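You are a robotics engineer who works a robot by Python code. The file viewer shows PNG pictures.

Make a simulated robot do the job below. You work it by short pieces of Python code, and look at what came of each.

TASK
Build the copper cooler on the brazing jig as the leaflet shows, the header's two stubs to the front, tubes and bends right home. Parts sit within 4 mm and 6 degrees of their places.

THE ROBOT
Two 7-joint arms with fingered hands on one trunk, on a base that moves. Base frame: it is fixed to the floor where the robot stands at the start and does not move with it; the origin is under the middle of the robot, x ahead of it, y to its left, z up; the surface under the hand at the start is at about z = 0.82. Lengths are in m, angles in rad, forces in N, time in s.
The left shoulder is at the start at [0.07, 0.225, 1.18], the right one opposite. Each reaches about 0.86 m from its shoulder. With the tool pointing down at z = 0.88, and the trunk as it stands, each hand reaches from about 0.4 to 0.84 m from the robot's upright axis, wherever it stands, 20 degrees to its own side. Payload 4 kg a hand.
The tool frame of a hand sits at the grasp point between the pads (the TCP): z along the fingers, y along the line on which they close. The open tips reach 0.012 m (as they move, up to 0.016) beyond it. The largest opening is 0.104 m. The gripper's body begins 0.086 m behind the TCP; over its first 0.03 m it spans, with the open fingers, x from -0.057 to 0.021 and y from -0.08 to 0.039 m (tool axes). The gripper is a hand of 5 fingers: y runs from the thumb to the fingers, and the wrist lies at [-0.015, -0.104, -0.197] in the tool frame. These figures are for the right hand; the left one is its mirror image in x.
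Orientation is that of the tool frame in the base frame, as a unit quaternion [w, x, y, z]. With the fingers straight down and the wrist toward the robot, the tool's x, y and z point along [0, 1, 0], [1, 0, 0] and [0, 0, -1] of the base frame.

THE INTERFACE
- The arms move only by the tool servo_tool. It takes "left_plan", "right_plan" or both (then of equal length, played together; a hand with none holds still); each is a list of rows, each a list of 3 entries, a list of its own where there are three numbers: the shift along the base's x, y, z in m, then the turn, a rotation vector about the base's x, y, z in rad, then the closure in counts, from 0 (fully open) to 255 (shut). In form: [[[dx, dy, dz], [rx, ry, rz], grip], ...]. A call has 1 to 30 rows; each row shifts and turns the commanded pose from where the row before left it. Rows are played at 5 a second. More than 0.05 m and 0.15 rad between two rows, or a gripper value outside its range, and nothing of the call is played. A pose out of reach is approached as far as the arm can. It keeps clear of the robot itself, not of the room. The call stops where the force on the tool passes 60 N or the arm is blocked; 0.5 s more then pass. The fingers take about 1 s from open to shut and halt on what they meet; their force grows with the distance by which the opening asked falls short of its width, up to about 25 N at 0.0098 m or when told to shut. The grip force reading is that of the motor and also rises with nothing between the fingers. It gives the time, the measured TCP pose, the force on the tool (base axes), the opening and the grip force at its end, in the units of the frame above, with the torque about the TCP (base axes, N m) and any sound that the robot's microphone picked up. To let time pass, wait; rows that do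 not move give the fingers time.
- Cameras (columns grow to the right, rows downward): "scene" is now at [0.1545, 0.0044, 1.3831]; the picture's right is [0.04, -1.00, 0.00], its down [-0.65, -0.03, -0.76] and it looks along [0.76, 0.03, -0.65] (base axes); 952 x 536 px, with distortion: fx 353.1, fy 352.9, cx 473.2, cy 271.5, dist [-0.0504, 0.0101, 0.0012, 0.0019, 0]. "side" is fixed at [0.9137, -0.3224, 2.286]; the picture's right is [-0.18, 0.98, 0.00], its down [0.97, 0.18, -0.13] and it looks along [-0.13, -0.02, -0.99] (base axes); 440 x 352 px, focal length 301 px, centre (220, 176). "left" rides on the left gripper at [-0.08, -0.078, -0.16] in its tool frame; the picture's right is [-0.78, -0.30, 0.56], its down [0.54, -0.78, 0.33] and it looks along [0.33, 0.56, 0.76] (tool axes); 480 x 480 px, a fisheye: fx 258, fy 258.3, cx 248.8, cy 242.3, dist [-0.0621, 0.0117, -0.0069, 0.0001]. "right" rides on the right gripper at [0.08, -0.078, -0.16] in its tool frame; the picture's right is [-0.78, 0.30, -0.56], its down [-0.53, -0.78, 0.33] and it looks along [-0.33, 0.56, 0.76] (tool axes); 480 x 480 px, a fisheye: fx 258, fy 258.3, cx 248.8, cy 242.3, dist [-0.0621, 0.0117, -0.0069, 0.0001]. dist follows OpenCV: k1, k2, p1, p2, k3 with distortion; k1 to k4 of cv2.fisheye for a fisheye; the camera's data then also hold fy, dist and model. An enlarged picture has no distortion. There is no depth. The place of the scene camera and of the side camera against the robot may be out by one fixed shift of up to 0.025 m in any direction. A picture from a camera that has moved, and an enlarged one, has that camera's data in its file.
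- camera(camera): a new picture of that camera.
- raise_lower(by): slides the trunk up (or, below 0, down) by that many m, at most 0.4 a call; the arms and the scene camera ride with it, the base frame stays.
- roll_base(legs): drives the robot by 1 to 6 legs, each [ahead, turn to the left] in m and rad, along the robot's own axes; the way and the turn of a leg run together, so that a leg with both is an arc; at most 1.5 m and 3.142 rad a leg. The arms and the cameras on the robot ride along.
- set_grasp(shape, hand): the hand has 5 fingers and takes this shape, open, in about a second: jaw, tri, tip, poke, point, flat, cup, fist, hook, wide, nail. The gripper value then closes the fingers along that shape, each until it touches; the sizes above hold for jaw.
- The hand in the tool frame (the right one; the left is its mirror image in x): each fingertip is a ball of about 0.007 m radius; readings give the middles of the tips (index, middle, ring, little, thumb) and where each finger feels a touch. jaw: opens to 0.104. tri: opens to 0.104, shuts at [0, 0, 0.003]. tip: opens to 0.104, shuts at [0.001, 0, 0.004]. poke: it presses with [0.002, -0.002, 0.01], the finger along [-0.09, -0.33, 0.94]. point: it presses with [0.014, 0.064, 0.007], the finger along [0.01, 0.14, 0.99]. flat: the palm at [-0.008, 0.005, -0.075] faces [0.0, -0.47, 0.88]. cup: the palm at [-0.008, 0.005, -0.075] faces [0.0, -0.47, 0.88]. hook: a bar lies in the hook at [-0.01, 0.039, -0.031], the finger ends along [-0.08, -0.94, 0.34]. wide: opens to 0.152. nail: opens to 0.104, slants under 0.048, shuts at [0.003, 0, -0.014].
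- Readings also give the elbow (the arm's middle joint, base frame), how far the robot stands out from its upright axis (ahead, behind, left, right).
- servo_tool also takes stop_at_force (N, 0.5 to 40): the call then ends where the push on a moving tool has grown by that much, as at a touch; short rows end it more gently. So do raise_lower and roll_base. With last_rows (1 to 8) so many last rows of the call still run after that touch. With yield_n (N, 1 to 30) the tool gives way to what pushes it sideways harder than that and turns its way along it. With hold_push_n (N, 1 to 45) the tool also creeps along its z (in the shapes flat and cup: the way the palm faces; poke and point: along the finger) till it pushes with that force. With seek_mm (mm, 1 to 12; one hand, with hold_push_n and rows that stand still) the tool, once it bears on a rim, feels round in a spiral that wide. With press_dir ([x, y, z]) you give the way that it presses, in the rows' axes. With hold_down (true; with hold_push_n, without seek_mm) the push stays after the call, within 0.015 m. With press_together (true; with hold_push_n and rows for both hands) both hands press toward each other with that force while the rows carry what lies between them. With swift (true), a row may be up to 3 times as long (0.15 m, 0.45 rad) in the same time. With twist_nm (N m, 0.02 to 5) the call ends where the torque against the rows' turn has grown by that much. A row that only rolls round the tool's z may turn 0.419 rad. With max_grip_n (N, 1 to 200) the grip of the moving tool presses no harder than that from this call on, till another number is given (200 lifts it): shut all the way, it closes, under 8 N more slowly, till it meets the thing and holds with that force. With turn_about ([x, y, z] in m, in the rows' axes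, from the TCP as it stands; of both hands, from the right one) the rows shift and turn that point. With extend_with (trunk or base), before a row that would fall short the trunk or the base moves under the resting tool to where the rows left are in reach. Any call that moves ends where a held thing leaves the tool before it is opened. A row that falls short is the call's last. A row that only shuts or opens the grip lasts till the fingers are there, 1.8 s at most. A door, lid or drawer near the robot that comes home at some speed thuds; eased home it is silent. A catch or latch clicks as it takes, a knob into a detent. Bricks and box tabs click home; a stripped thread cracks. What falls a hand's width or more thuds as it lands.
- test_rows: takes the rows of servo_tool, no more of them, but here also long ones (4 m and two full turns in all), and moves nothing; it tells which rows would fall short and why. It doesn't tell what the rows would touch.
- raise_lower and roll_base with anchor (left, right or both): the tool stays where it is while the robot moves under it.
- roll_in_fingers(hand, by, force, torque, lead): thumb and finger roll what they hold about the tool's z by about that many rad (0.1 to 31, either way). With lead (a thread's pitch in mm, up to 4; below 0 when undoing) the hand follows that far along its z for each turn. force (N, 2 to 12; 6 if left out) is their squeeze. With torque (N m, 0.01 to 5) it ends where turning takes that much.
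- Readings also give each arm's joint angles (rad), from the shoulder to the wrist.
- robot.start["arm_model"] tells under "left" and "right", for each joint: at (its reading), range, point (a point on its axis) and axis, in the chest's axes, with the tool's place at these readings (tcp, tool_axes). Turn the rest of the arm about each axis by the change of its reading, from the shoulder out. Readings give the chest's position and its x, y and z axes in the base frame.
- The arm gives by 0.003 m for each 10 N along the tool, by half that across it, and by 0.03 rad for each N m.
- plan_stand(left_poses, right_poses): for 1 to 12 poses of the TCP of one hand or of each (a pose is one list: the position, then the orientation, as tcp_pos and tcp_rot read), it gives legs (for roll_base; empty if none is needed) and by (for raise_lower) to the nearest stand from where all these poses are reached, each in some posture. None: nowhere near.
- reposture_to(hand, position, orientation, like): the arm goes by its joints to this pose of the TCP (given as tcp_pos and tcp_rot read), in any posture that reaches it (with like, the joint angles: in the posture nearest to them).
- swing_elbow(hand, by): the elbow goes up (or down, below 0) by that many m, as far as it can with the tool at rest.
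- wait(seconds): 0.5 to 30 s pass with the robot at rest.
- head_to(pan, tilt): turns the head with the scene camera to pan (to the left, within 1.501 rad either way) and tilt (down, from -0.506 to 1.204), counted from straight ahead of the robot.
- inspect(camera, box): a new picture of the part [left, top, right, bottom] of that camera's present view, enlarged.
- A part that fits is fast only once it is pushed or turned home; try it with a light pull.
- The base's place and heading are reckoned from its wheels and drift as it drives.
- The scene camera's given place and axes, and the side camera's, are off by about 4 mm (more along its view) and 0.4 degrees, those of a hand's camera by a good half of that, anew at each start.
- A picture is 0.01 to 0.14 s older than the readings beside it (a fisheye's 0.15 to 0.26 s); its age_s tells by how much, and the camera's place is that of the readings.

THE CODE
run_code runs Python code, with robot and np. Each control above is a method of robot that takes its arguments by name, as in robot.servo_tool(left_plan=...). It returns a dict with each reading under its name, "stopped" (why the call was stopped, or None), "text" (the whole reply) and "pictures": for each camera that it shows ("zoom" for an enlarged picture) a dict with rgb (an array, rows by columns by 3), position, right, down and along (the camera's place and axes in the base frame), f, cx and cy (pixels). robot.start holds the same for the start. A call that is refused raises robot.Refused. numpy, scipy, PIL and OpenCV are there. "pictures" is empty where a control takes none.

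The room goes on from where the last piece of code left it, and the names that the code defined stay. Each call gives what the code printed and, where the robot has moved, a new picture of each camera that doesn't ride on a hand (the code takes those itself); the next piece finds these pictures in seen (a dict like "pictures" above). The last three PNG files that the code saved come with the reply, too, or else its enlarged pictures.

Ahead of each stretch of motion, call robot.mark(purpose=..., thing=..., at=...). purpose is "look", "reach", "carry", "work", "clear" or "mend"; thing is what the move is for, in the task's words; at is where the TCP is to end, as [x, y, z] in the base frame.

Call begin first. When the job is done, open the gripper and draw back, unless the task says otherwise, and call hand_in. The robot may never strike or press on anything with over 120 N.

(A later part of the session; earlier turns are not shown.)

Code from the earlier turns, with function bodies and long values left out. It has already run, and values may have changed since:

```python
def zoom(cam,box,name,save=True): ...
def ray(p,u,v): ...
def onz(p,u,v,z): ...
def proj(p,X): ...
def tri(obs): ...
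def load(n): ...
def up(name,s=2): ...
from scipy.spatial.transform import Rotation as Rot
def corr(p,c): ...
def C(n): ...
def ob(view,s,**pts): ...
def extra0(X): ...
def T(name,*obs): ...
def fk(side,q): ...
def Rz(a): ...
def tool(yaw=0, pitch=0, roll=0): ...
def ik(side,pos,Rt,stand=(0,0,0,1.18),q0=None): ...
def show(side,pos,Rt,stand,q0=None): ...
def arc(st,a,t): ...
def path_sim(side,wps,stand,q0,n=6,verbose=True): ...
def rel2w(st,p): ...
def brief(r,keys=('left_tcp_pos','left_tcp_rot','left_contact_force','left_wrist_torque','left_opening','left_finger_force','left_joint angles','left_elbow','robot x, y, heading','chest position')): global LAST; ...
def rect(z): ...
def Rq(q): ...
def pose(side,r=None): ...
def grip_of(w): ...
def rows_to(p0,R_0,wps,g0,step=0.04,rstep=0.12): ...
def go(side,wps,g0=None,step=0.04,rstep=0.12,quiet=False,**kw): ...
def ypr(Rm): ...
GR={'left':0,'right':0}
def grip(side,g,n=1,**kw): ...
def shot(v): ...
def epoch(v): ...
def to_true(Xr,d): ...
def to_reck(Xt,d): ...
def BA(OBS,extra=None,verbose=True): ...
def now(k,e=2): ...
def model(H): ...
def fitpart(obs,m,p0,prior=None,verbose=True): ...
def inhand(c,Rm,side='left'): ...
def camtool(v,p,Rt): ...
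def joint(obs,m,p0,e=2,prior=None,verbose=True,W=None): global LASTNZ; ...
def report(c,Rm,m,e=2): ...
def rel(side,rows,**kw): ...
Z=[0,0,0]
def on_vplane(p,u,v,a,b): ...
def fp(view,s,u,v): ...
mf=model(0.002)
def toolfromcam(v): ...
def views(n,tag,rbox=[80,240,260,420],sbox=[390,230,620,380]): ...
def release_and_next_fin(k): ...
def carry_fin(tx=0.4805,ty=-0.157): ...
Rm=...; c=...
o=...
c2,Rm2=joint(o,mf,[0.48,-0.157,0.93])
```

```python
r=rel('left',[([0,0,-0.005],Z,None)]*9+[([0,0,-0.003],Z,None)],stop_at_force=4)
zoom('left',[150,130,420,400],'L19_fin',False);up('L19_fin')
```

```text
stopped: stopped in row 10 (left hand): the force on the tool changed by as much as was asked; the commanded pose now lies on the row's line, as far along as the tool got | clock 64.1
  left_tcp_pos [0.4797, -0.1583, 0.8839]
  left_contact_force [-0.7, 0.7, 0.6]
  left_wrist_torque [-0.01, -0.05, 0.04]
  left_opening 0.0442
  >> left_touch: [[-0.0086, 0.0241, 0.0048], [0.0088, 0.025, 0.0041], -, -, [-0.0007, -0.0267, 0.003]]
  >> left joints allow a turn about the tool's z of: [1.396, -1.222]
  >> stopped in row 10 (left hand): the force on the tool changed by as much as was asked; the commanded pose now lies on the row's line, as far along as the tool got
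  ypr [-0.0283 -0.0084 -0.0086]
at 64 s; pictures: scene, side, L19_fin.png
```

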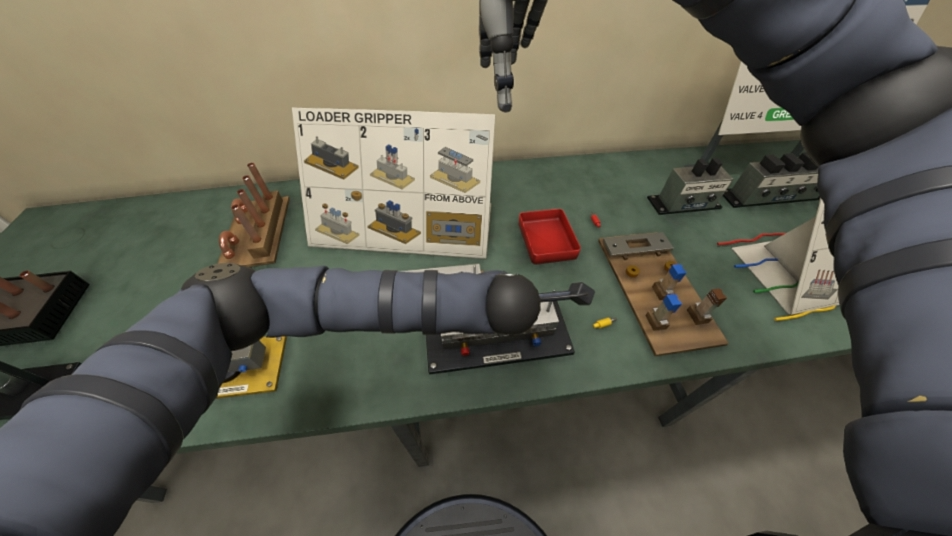

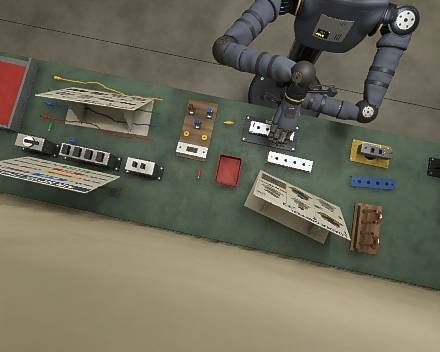

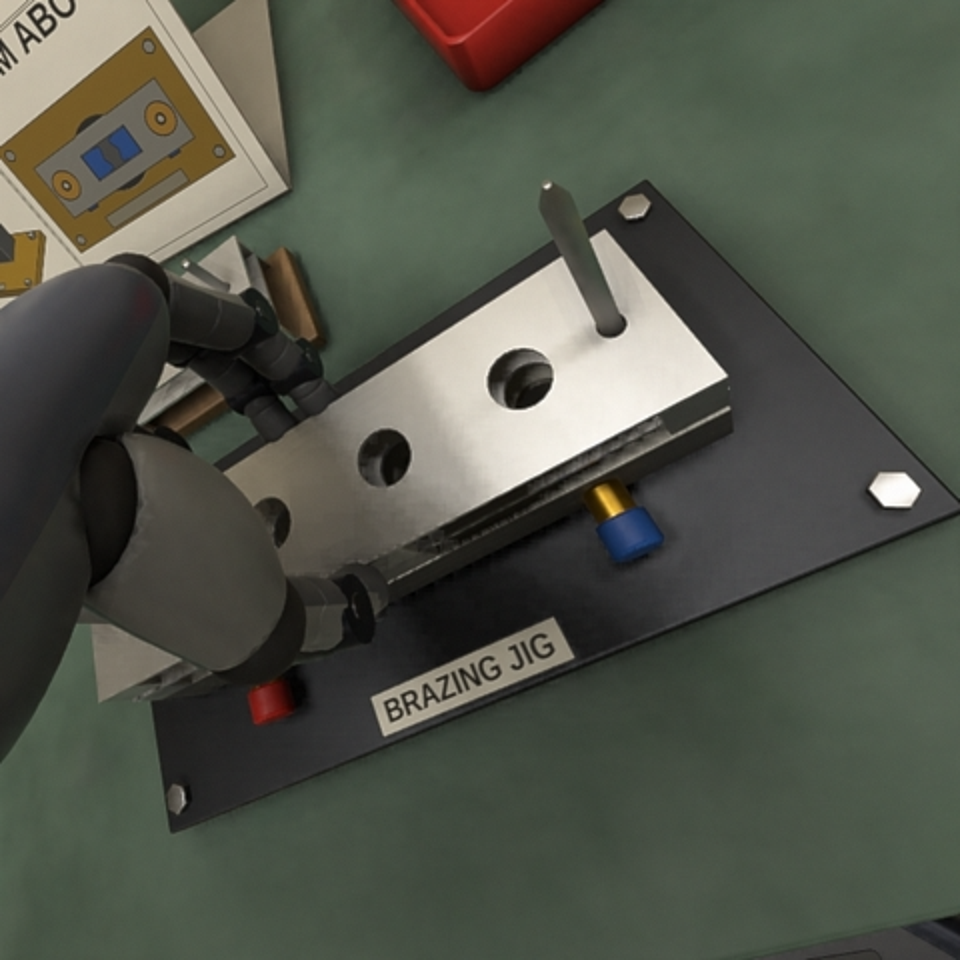

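```python
def release_and_next_fin(z):
    p,Rt=pose('left')
    robot.mark(purpose='clear',thing='fin',at=[p[0],p[1],0.96])
    r=robot.servo_tool(left_plan=[[Z,Z,85]]); GR['left']=85; brief(r,('left_tcp_pos','left_opening'))
    robot.mark(purpose='reach',thing='fin',at=[0.6048,-0.0436,z])
    r=go('left',[([p[0]+0.002,p[1],0.945],tool(-0.03),80),([0.50,-0.135,0.972],None,80),([0.585,-0.06,0.955],tool(-0.046),80),([0.6045,-0.044,0.905],None,85,0.03),([0.6045,-0.044,z+0.008],None,92,0.02),([0.6045,-0.044,z],None,98)])
    return r
r=release_and_next_fin(0.8602)
if abs(r['left_tcp_pos'][2]-0.8598)<0.002: r=grip('left',255)
zoom('scene',[370,235,490,310],'S20_fin')
zoom('scene',[415,282,585,378],'S20_jig')
```

```text
stopped: None | clock 65.6
  left_tcp_pos [0.4798, -0.1585, 0.8834]
  left_opening 0.0692
  >> left_mean force: [0.11, 0.02, 0.66]
  >> right_mean force: [0.09, 0.2, -0.02]
  >> left joints allow a turn about the tool's z of: [1.396, -1.222]
stopped: None | clock 68.4
  left_tcp_pos [0.6052, -0.0443, 0.8605]
  left_contact_force [0.3, -0.2, -0.4]
  left_wrist_torque [-0.06, 0.0, 0.03]
  left_opening 0.0637
  left_finger_force 0.0
  left_joint angles [1.152, 0.335, -1.593, 1.515, 0.534, -1.23, 1.41]
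  left_elbow [0.3993, 0.2623, 1.1215]
  chest position [0.018, -0.0282, 1.2495]
  >> left joints allow a turn about the tool's z of: [0.873, -1.745]
  ypr [-0.0481 -0.0014  0.0014]
stopped: None | clock 70.1
  left_tcp_pos [0.6052, -0.0442, 0.8607]
  left_contact_force [0.2, 0.4, 1.2]
  left_wrist_torque [0.02, 0.0, 0.0]
  left_opening 0.0442
  left_finger_force 13.8
  left_fingertips [[-0.0091, 0.0291, 0.004], [0.008, 0.0291, 0.004], [0.0254, -0.0071, -0.0617], [0.0364, -0.0074, -0.0668], [0.0005, -0.0314, 0.0029]]
  >> left_mean force: [0.13, -0.02, 0.06]
  >> left_touch: [[-0.0087, 0.0237, 0.0039], [0.0076, 0.0232, 0.0041], -, -, [0.0002, -0.0257, 0.0026]]
  >> right_mean force: [0.01, 0.02, -0.21]
  >> left joints allow a turn about the tool's z of: [0.873, -1.745]
  ypr [-0.0439 -0.0028 -0.0001]
at 70 s; pictures: scene, side, S20_fin.png, S20_jig.png
```

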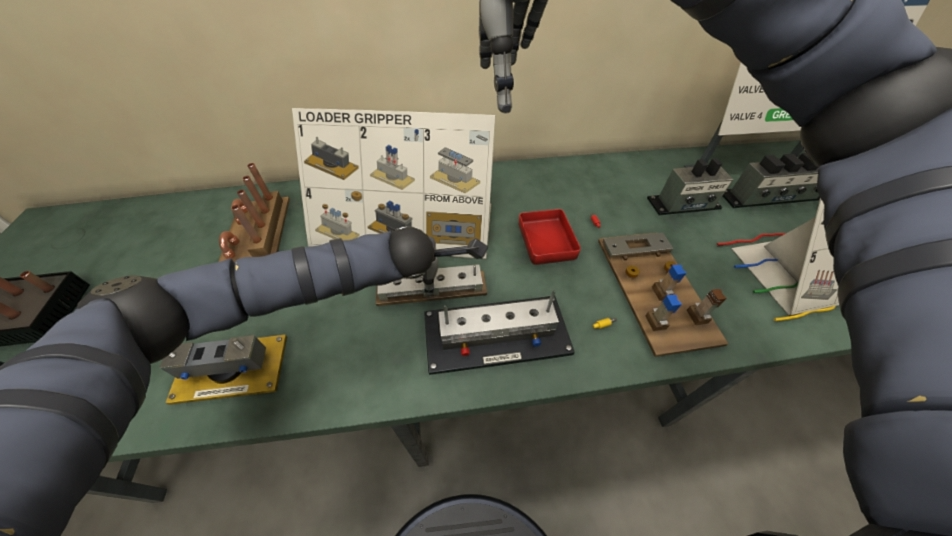

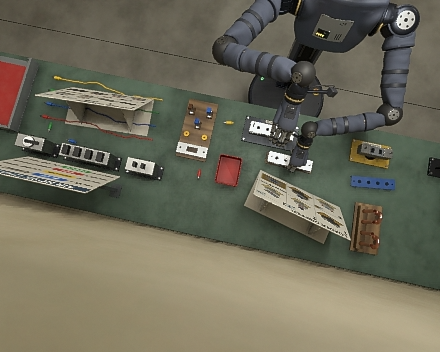

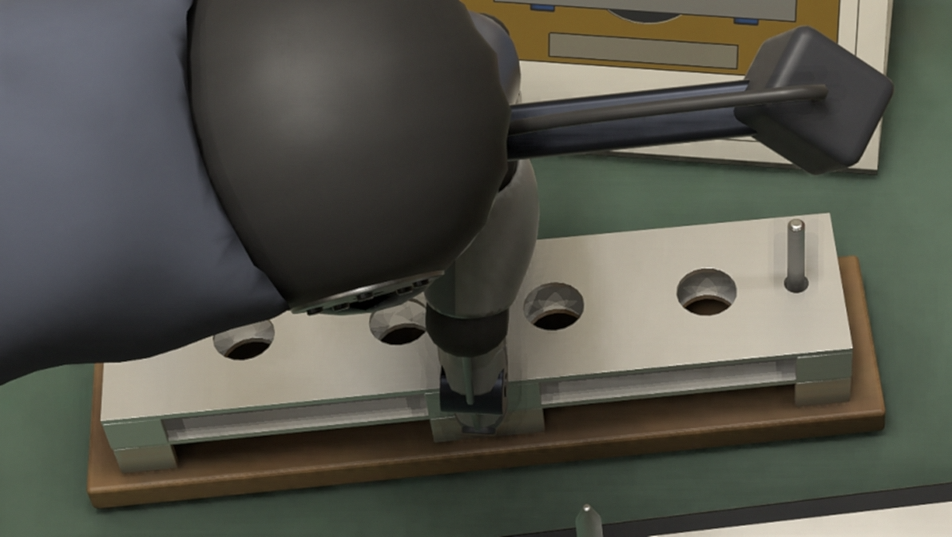

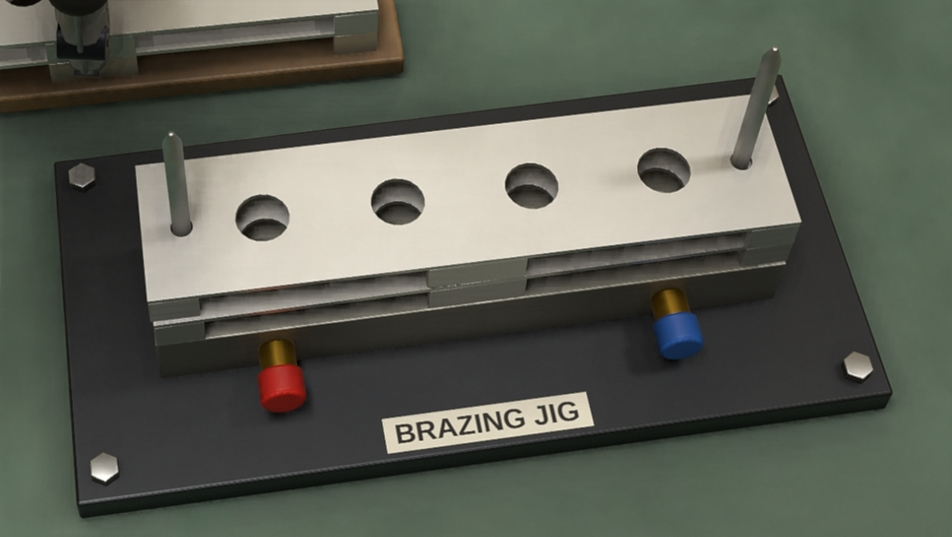

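```python
r=carry_fin(0.4803,-0.158)
views(21,'fin',sbox=[370,230,620,380])
```

```text
stopped: None | clock 73.4
  left_tcp_pos [0.4794, -0.1591, 0.9667]
  left_contact_force [0.2, 0.2, -0.9]
  left_wrist_torque [0.02, -0.03, 0.01]
  left_opening 0.0442
  left_finger_force 14.6
  left_joint angles [1.269, 0.051, -1.55, 1.766, 0.637, -1.719, 1.669]
  left_elbow [0.4164, 0.1693, 1.1514]
  chest position [0.0188, -0.0297, 1.2488]
  >> left_touch: [[-0.0081, 0.0246, 0.004], [0.0087, 0.0237, 0.0041], -, -, [-0.001, -0.0259, 0.0031]]
  >> left joints allow a turn about the tool's z of: [3.491, -1.571]
  ypr [-0.0283 -0.0071 -0.0015]
at 73 s; pictures: scene, side, L21_fin.png, R21_fin.png, S21_fin.png
```

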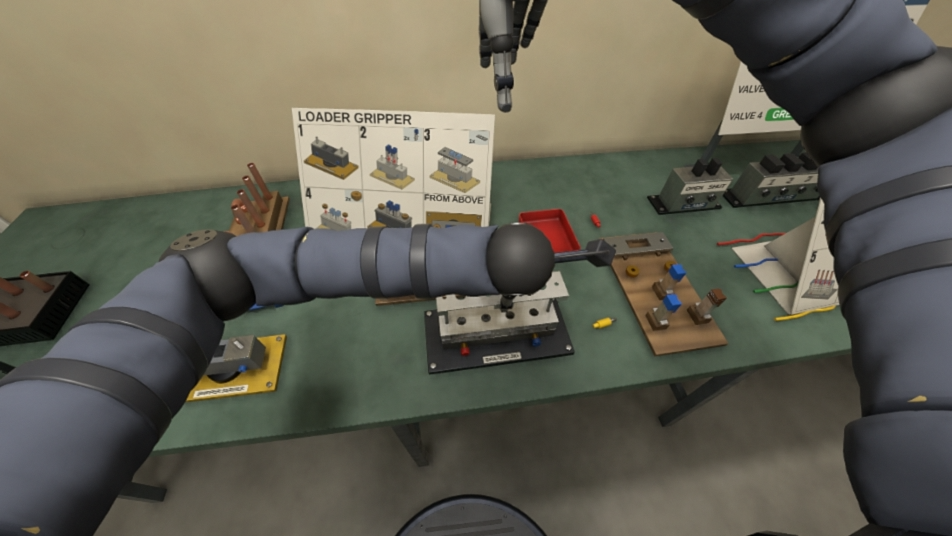

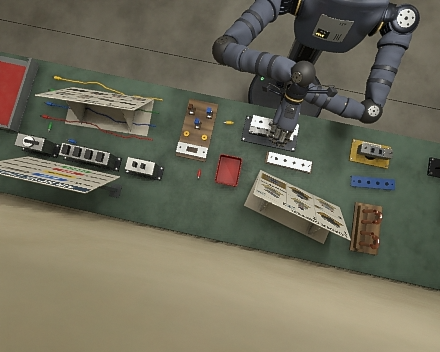

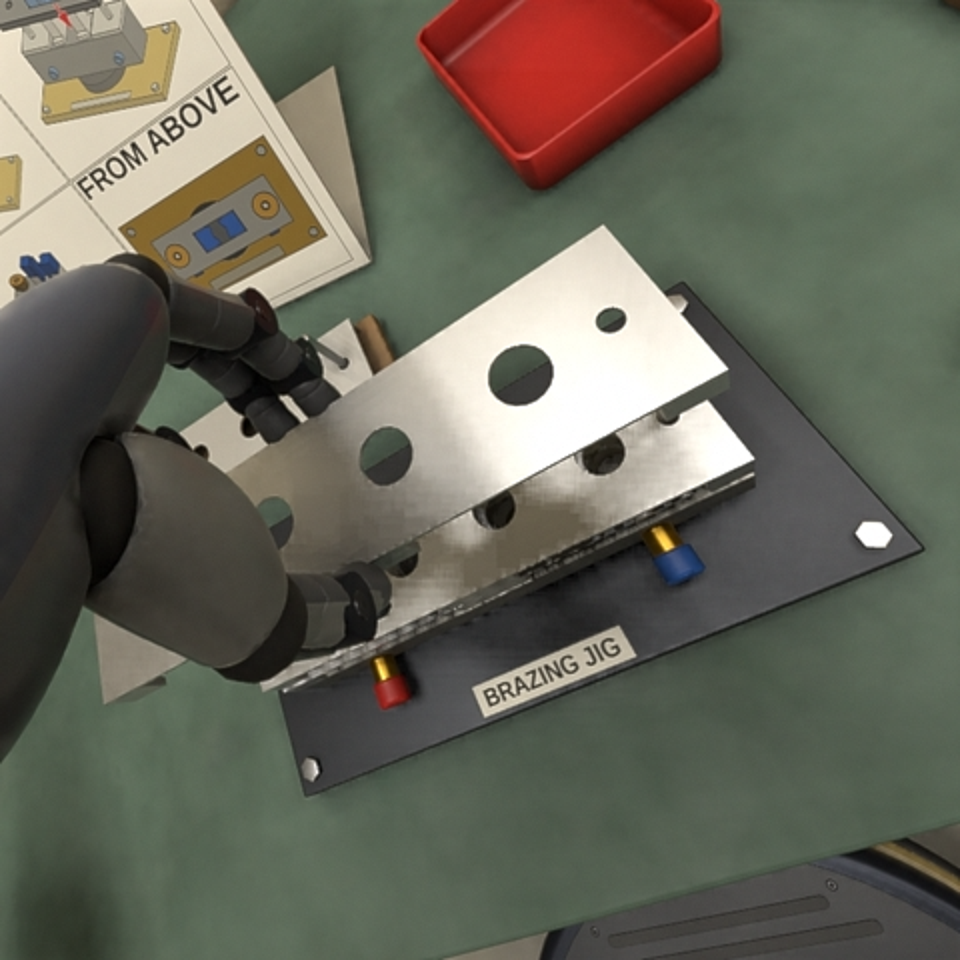

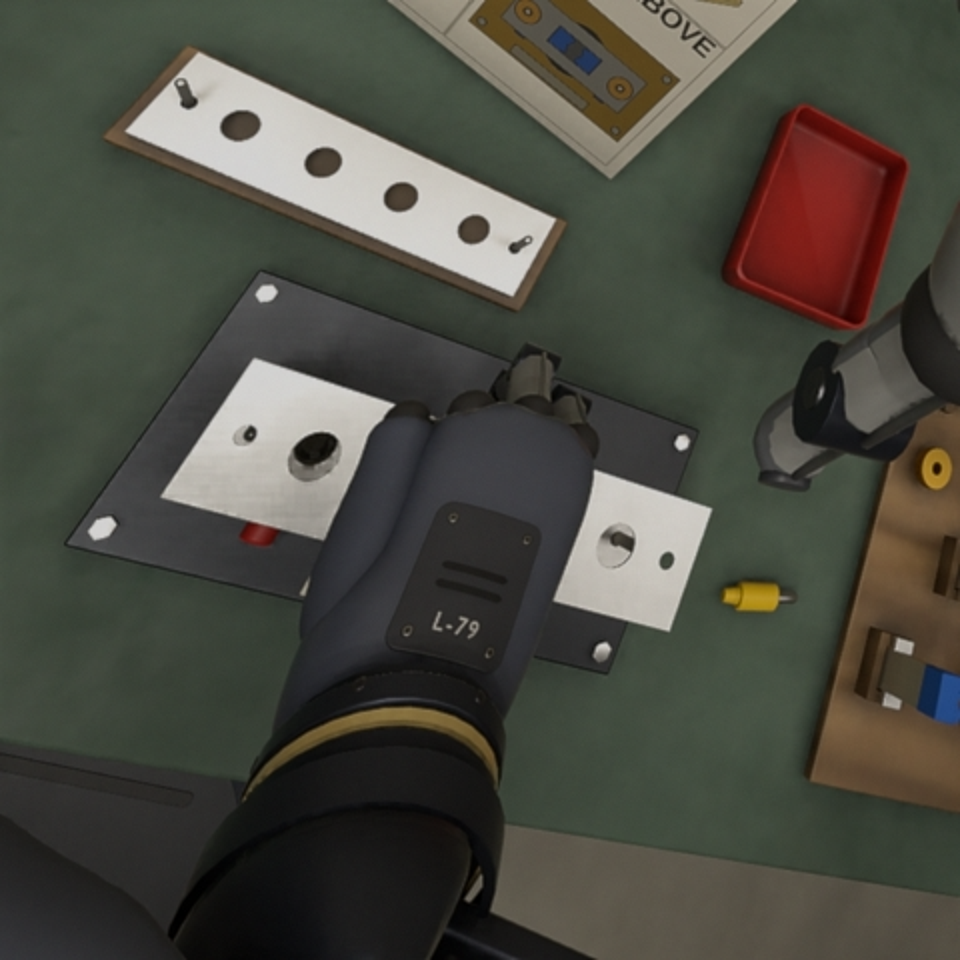

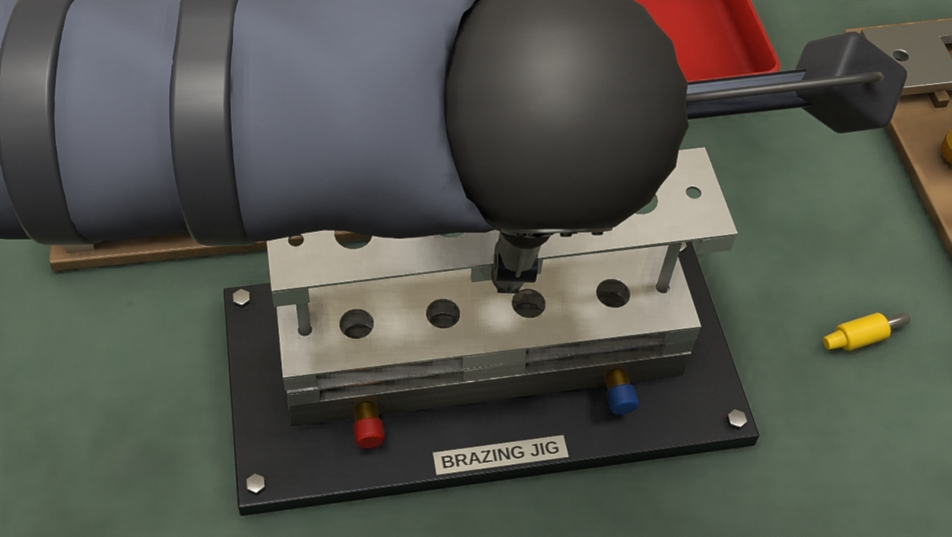

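```python
o={'L21_fin':(2,dict(pR=(611,319.5),h4=(521,374.5),h3=(386,456),BR=(603,225),FR=(728,370),FL=(104.5,703.5)),dict(bFR=(873.5,534.5),bFL=(310.5,769))),
   'R21_fin':(2,dict(pL=(245,435.5),pR=(667,560.5),h1=(314.5,456),h4=(616,545.5),BL=(254,357.5),FL=(160,497),BR=(712,509),FR=(669.5,631.5)),dict(bBL=(266,293),bFL=(102.5,528),bBR=(682,442),bFR=(602,650.5))),
   'S21_fin':(1,dict(pR=(693.5,192),FL=(272,290),FR=(737,233),BR=(705,148)),dict(bBL=(241.5,296.5),bFL=(256,483),bFR=(737.5,418)))}
def thread(o,zdown=0.039,m=mf,lim=0.005):
    c,Rm=joint(o,m,[0.48,-0.157,0.97]); report(c,Rm,m)
    eL=(c+Rm@m['pLb']-(now('tipL')+now('baseL'))/2)[:2]; eR=(c+Rm@m['pRb']-(now('tipR')+now('baseR'))/2)[:2]
    d=-(eL+eR)/2; dyaw=(eL[0]-eR[0])/0.183; rv=Rot.from_matrix(Rm).as_rotvec()
    print('corr',d,dyaw,-rv[:2])
    assert np.abs(d).max()<lim and abs(dyaw)<0.05
    n=int(round((zdown-0.004)/0.005))
    return rel('left',[([d[0],d[1],-0.004],[-0.8*rv[0],-0.5*rv[1],dyaw],None)]+[([0,0,-0.005],Z,None)]*n,stop_at_force=3)
r=thread(o)
zoom('right',[80,240,260,420],'R22_fin',False);up('R22_fin')
```

```text
centre [ 0.4796 -0.1563  0.9678] rotvec [-0.0026 -0.0035 -0.0238] {'L21_fin': '0.77 bFL 2.0', 'R21_fin': '0.34 BL 0.8', 'S21_fin': '0.56 bFR 1.0'}
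 pin L hole-pin mm [0.11 0.43] gap to tip 23.8
 pin R hole-pin mm [0.31 0.37] gap to tip 17.3
corr [-0.0002 -0.0004] -0.0010492718738186226 [0.0026 0.0035]
stopped: None | clock 75.4
  left_tcp_pos [0.4802, -0.1597, 0.9277]
  left_contact_force [0.4, -0.1, -0.3]
  left_wrist_torque [0.02, 0.01, 0.01]
  left_opening 0.0435
  >> left_touch: [[-0.0079, 0.0244, 0.0039], [0.0089, 0.0235, 0.0034], -, -, [-0.0001, -0.0249, 0.0032]]
  >> left joints allow a turn about the tool's z of: [3.316, -1.396]
  ypr [-0.0283 -0.0057 -0.0001]
at 75 s; pictures: scene, side, R22_fin.png
```

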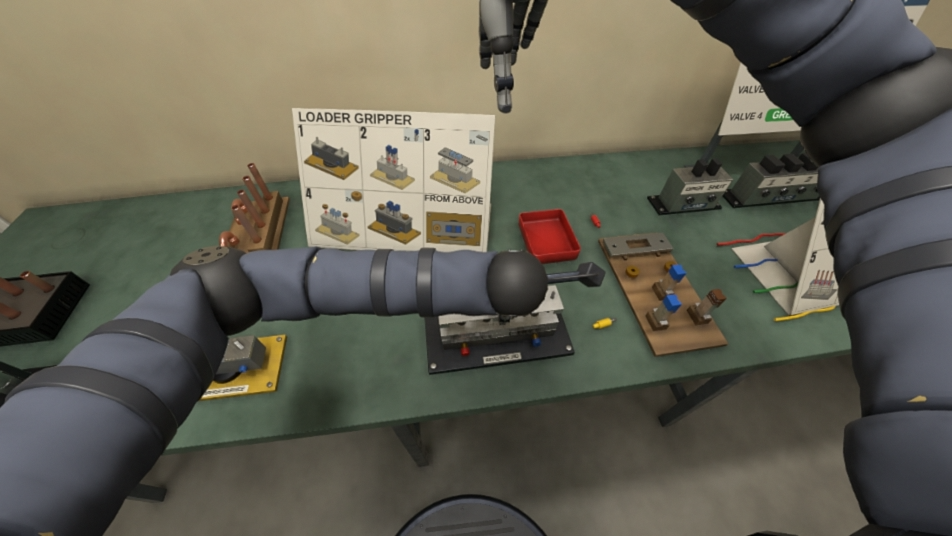

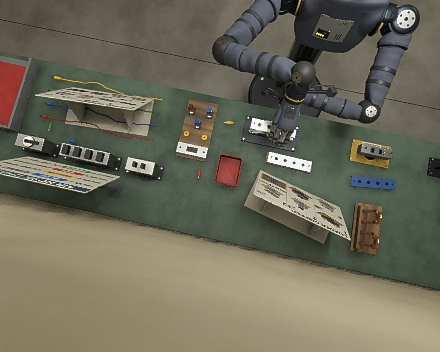

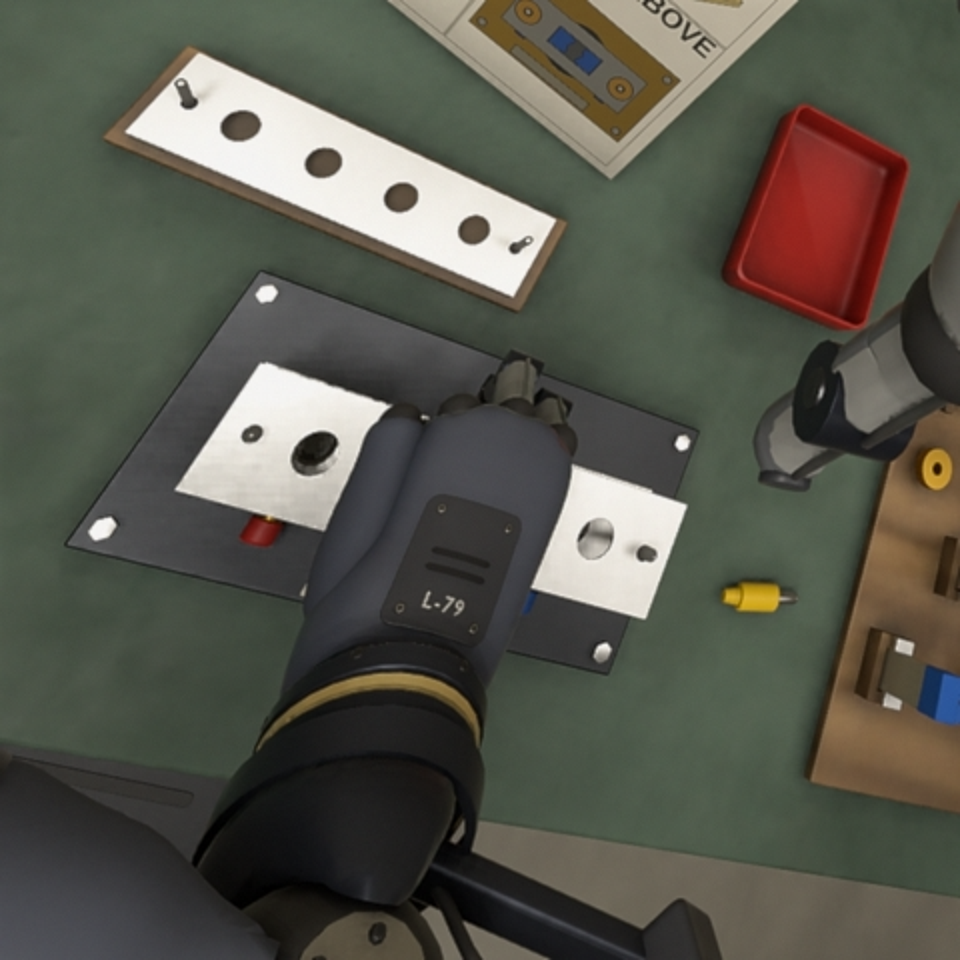

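```python
r=rel('left',[([0,0,-0.005],Z,None)]*6+[([0,0,-0.003],Z,None)],stop_at_force=4)
if abs(r['left_tcp_pos'][2]-0.8975)<0.0025:
    r=release_and_next_fin(0.8468)
    if abs(r['left_tcp_pos'][2]-0.8468)<0.002: r=grip('left',255)
zoom('scene',[370,235,490,310],'S23_fin')
zoom('scene',[415,282,585,378],'S23_jig')
```

```text
stopped: stopped in row 7 (left hand): the force on the tool changed by as much as was asked; the commanded pose now lies on the row's line, as far along as the tool got | clock 77.5
  left_tcp_pos [0.4794, -0.1582, 0.8984]
  left_contact_force [0.5, 0.3, 0.3]
  left_wrist_torque [0.0, 0.03, 0.01]
  left_opening 0.0441
  >> left_touch: [[-0.0072, 0.0246, 0.0043], [0.009, 0.0243, 0.004], -, -, [0.0001, -0.026, 0.0022]]
  >> left joints allow a turn about the tool's z of: [3.142, -1.396]
  >> stopped in row 7 (left hand): the force on the tool changed by as much as was asked; the commanded pose now lies on the row's line, as far along as the tool got
  ypr [-0.0311 -0.007  -0.0015]
stopped: None | clock 79.0
  left_tcp_pos [0.4793, -0.1581, 0.8981]
  left_opening 0.0705
  >> left_mean force: [-0.07, 0.01, 0.38]
  >> right_mean force: [0.2, -0.21, -0.06]
  >> left joints allow a turn about the tool's z of: [3.142, -1.396]
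stopped: None | clock 82.0
  left_tcp_pos [0.6053, -0.0427, 0.845]
  left_contact_force [-0.3, 0.4, -0.4]
  left_wrist_torque [-0.02, 0.02, -0.01]
  left_opening 0.0646
  left_finger_force 0.0
  left_joint angles [1.119, 0.323, -1.593, 1.485, 0.497, -1.218, 1.419]
  left_elbow [0.394, 0.2599, 1.1125]
  chest position [0.0198, -0.0282, 1.2503]
  >> left joints allow a turn about the tool's z of: [0.873, -1.571]
  ypr [-0.0396  0.0013  0.0043]
stopped: None | clock 83.5
  left_tcp_pos [0.6054, -0.0428, 0.8451]
  left_contact_force [0.3, 0.2, 0.2]
  left_wrist_torque [-0.01, 0.0, 0.01]
  left_opening 0.0444
  left_finger_force 14.4
  left_fingertips [[-0.0089, 0.0292, 0.004], [0.008, 0.0291, 0.0043], [0.0248, -0.0075, -0.0607], [0.0365, -0.0082, -0.0669], [-0.0004, -0.0311, 0.0031]]
  >> left_mean force: [0.65, 0.25, 0.06]
  >> left_touch: [[-0.0093, 0.0242, 0.004], [0.0094, 0.0254, 0.0047], -, -, [0.0, -0.0249, 0.0028]]
  >> right_mean force: [-0.11, -0.13, -0.16]
  >> left joints allow a turn about the tool's z of: [0.873, -1.571]
  ypr [-0.0396  0.0013  0.0043]
at 84 s; pictures: scene, side, S23_fin.png, S23_jig.png
```

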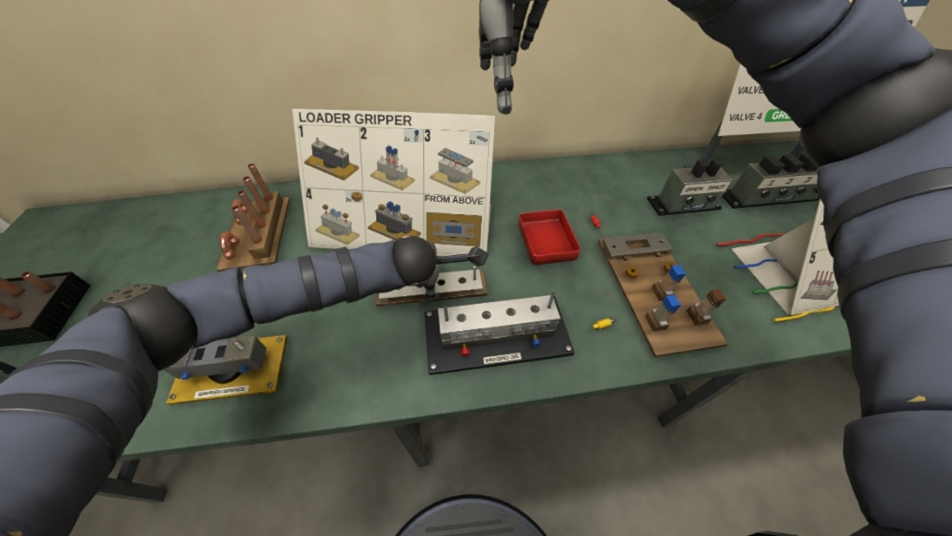

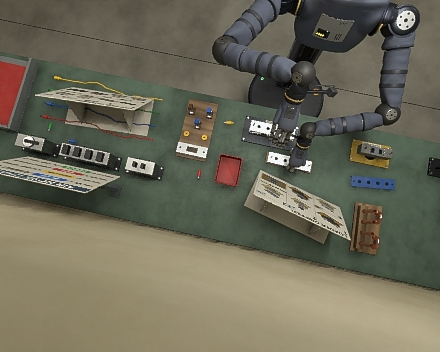

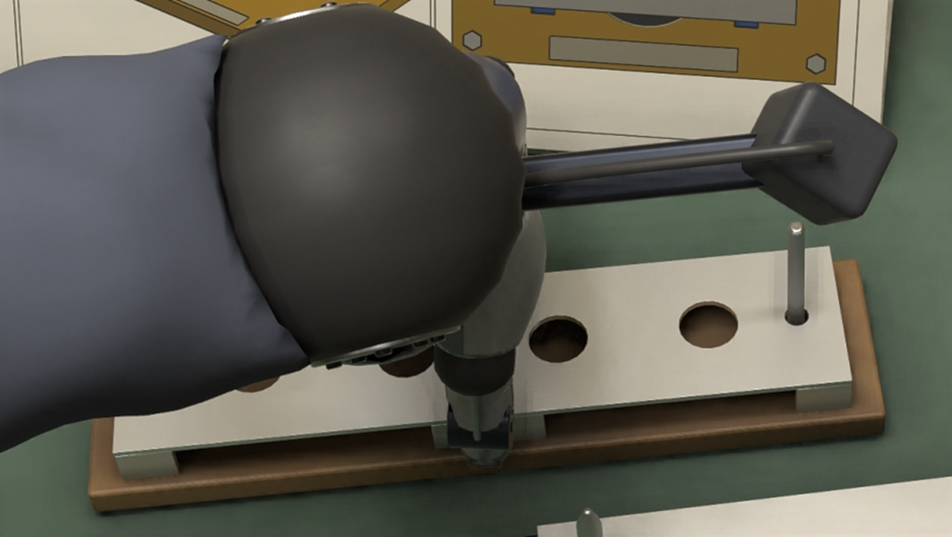

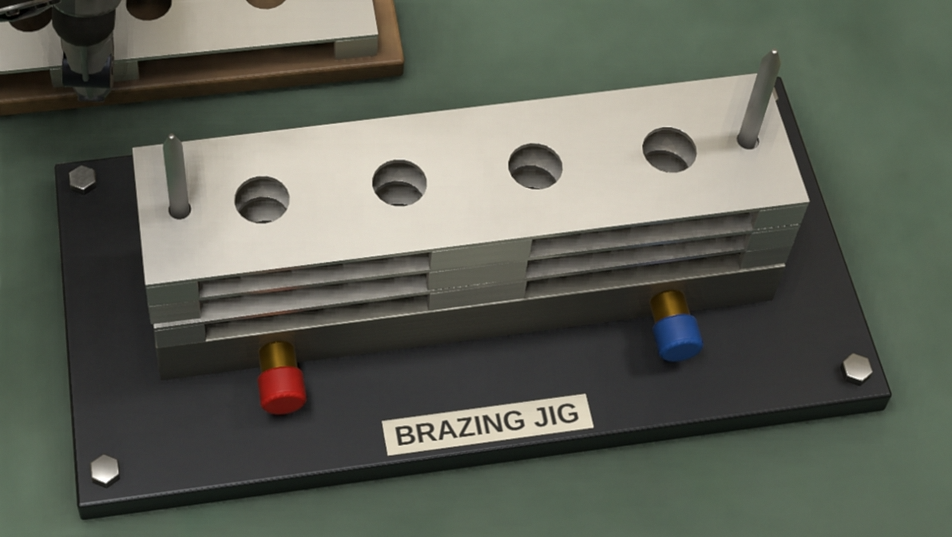

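```python
r=carry_fin(0.4805,-0.1575)
views(24,'fin',sbox=[370,230,620,380])
```

```text
stopped: None | clock 87.0
  left_tcp_pos [0.4793, -0.1599, 0.9686]
  left_contact_force [0.1, 0.5, 0.3]
  left_wrist_torque [0.04, 0.03, -0.02]
  left_opening 0.0439
  left_finger_force 13.8
  left_joint angles [1.267, 0.049, -1.548, 1.759, 0.637, -1.716, 1.663]
  left_elbow [0.4158, 0.1638, 1.1531]
  chest position [0.0198, -0.0285, 1.2505]
  >> left_touch: [[-0.0093, 0.0235, 0.0037], [0.0084, 0.0238, 0.0043], -, -, [0.0, -0.0265, 0.0032]]
  >> left joints allow a turn about the tool's z of: [3.491, -1.571]
  ypr [-0.0339 -0.0071  0.0013]
at 87 s; pictures: scene, side, L24_fin.png, R24_fin.png, S24_fin.png
```

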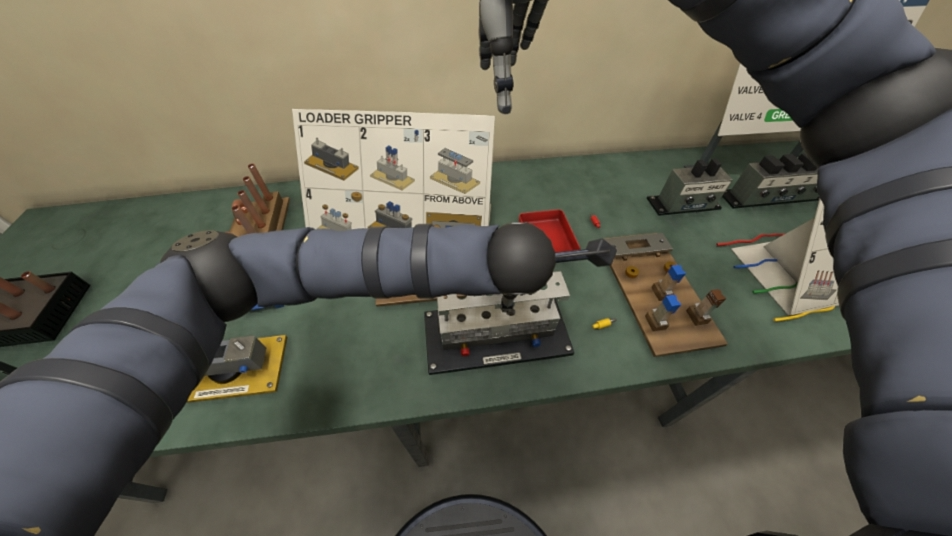

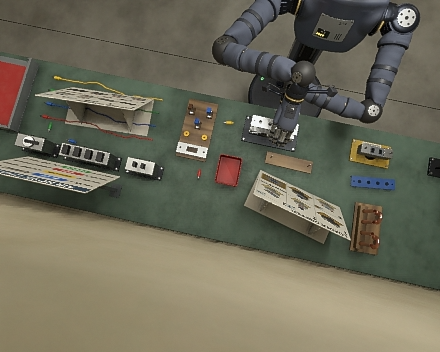

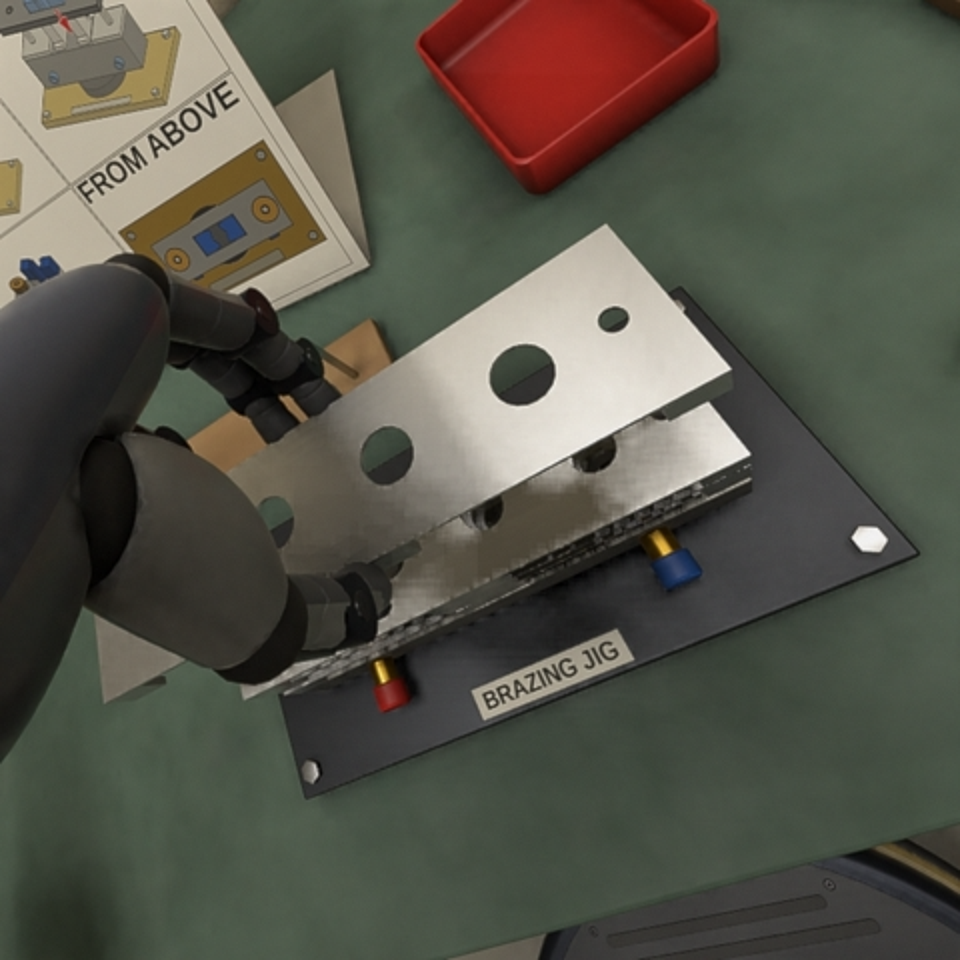

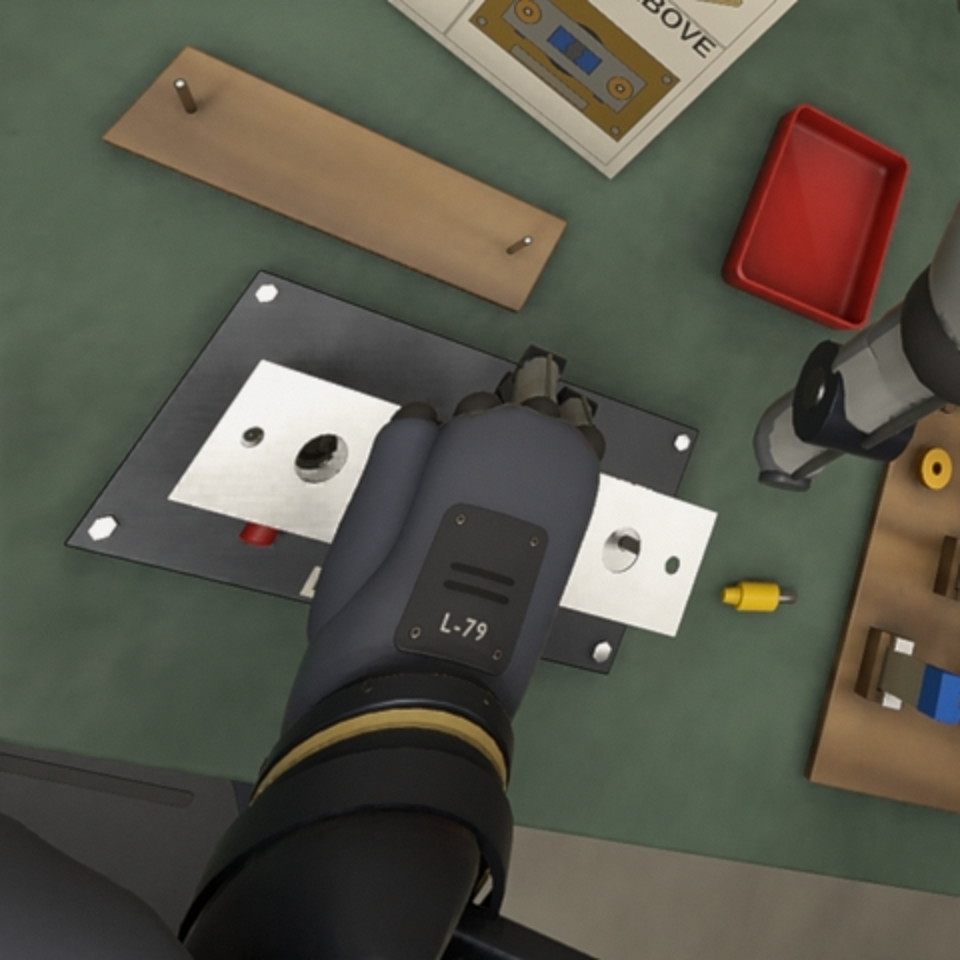

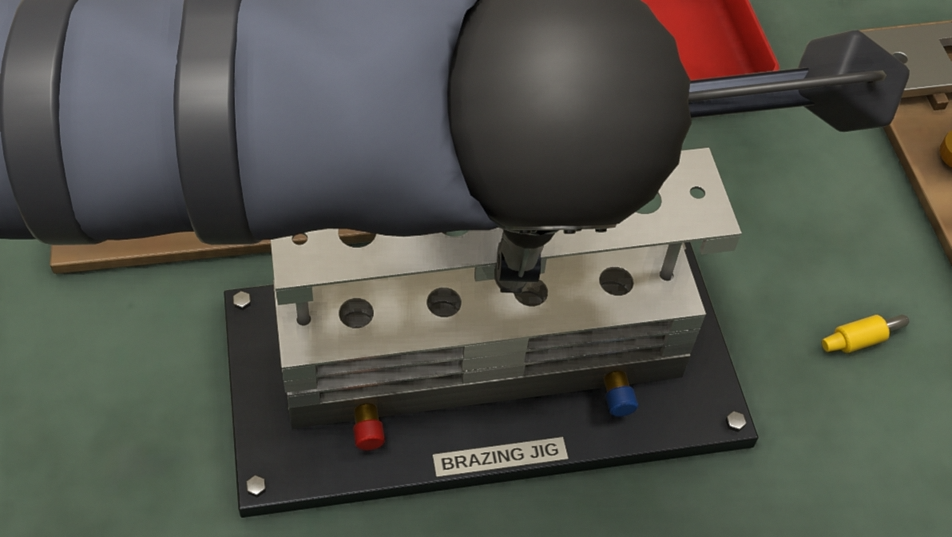

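```python
o={'L24_fin':(2,dict(pR=(613,319),h4=(522.5,374.5),h3=(386.5,455),BR=(605.5,224),FR=(731.5,369.5),FL=(104,703)),dict(bFR=(869,539),bFL=(311,771.5))),
   'R24_fin':(2,dict(pL=(252.5,437),pR=(672.5,565),h1=(321.5,458),h4=(621.5,549.5),BL=(261,359),FL=(168,498),BR=(717.5,513),FR=(675,636)),dict(bBL=(266,293),bFL=(102.5,528),bBR=(682,442),bFR=(602,650.5))),
   'S24_fin':(1,dict(pR=(697.5,192),FL=(276,289),FR=(741,233),BR=(709,148)),dict(bBL=(242,298.5),bFL=(256.5,485),bFR=(736.5,420)))}
r=thread(o)
zoom('right',[80,240,260,420],'R25_fin',False);up('R25_fin')
```

```text
centre [ 0.4795 -0.1583  0.9703] rotvec [-0.0053 -0.0008 -0.029 ] {'L24_fin': '0.86 bFL 2.2', 'R24_fin': '0.23 BL 0.7', 'S24_fin': '0.50 FL 0.9'}
 pin L hole-pin mm [ 0.56 -1.67] gap to tip 26.0
 pin R hole-pin mm [-0.21 -1.7 ] gap to tip 20.0
corr [-0.0002  0.0017] 0.004177110522024913 [0.0053 0.0008]
stopped: None | clock 89.0
  left_tcp_pos [0.4804, -0.1568, 0.9299]
  left_contact_force [-1.3, 0.0, -0.9]
  left_wrist_torque [0.01, -0.01, 0.02]
  left_opening 0.0439
  >> left_touch: [[-0.0093, 0.0241, 0.0041], [0.0093, 0.0245, 0.0042], -, -, [-0.0005, -0.0259, 0.0029]]
  >> left joints allow a turn about the tool's z of: [3.316, -1.396]
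  ypr [-0.0226 -0.0099 -0.0015]
at 89 s; pictures: scene, side, R25_fin.png
```

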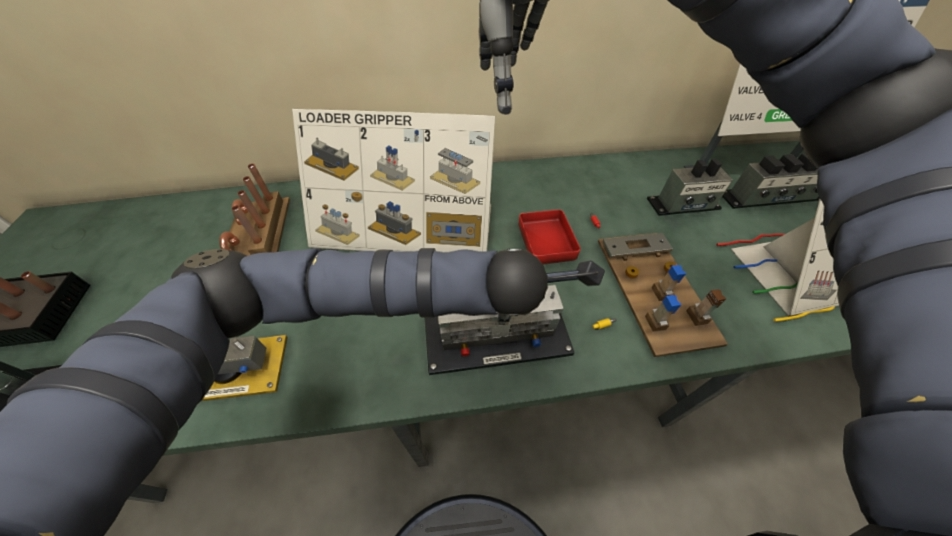

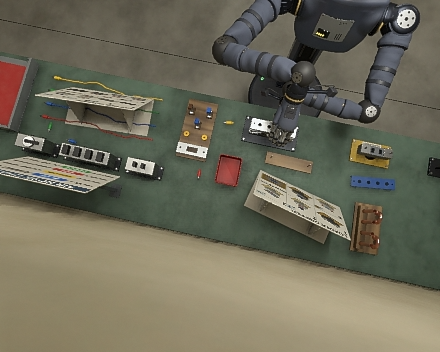

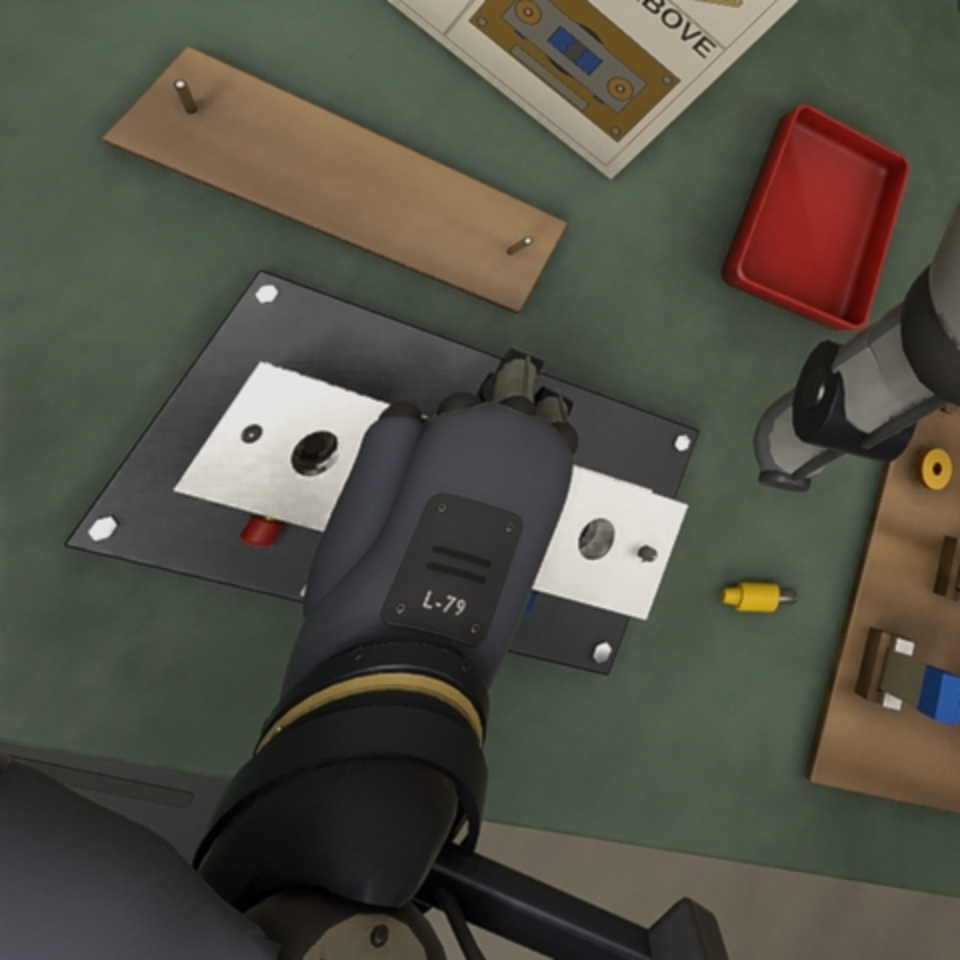

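```python
r=rel('left',[([0,0,-0.005],Z,None)]*4+[([0,0,-0.002],Z,None)],stop_at_force=4)
bc=(now('upL')+now('upR'))/2; by=np.arctan2(-(now('upL')-now('upR'))[0],(now('upL')-now('upR'))[1]); print(bc,by)
if abs(r['left_tcp_pos'][2]-0.9115)<0.003:
    p,Rt=pose('left')
    robot.mark(purpose='clear',thing='fin',at=[p[0],p[1],0.96])
    r=robot.servo_tool(left_plan=[[Z,Z,85]]); GR['left']=85; brief(r,('left_tcp_pos','left_opening'))
    robot.mark(purpose='reach',thing='blue top plate',at=[bc[0],bc[1],0.836])
    r=go('left',[([p[0],p[1],0.955],tool(-0.02),80,0.025),([0.49,-0.12,0.98],None,80),([0.61,0.30,0.96],tool(by),80,0.045),([bc[0],bc[1]-0.005,0.90],None,80),([bc[0],bc[1],0.868],None,85,0.02)])
zoom('left',[150,130,420,400],'L26_blue',False);up('L26_blue')
zoom('scene',[415,275,585,378],'S26_jig')
```

```text
stopped: stopped in row 5 (left hand): the force on the tool changed by as much as was asked; the commanded pose now lies on the row's line, as far along as the tool got | clock 90.6
  left_tcp_pos [0.4804, -0.1578, 0.9108]
  left_contact_force [0.4, -0.8, 0.4]
  left_wrist_torque [0.0, 0.0, -0.01]
  left_opening 0.044
  >> left_touch: [[-0.009, 0.023, 0.0037], [0.0092, 0.0244, 0.0035], -, -, [0.0001, -0.0257, 0.0031]]
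  >> left joints allow a turn about the tool's z of: [3.316, -1.396]
  >> stopped in row 5 (left hand): the force on the tool changed by as much as was asked; the commanded pose now lies on the row's line, as far along as the tool got
  ypr [-0.0255 -0.0071 -0.0015]
[0.6276 0.3703 0.8365] 0.10085431195917063
stopped: None | clock 92.1
  left_tcp_pos [0.4802, -0.1578, 0.9106]
  left_opening 0.0688
  >> left_mean force: [-0.02, -0.16, 0.5]
  >> right_mean force: [0.05, 0.13, -0.03]
  >> left joints allow a turn about the tool's z of: [3.316, -1.396]
stopped: None | clock 96.5
  left_tcp_pos [0.6272, 0.3699, 0.8696]
  left_contact_force [0.6, 0.0, 0.0]
  left_wrist_torque [0.04, 0.01, -0.01]
  left_opening 0.0695
  left_finger_force 0.1
  left_joint angles [1.07, 1.164, -1.473, 1.51, 0.887, -0.689, 0.84]
  left_elbow [0.2525, 0.4745, 1.1838]
  chest position [0.0199, -0.028, 1.2536]
  >> left joints allow a turn about the tool's z of: [0.175, -2.443]
  ypr [ 0.0962 -0.0027  0.003 ]
at 97 s; pictures: scene, side, L26_blue.png, S26_jig.png
```

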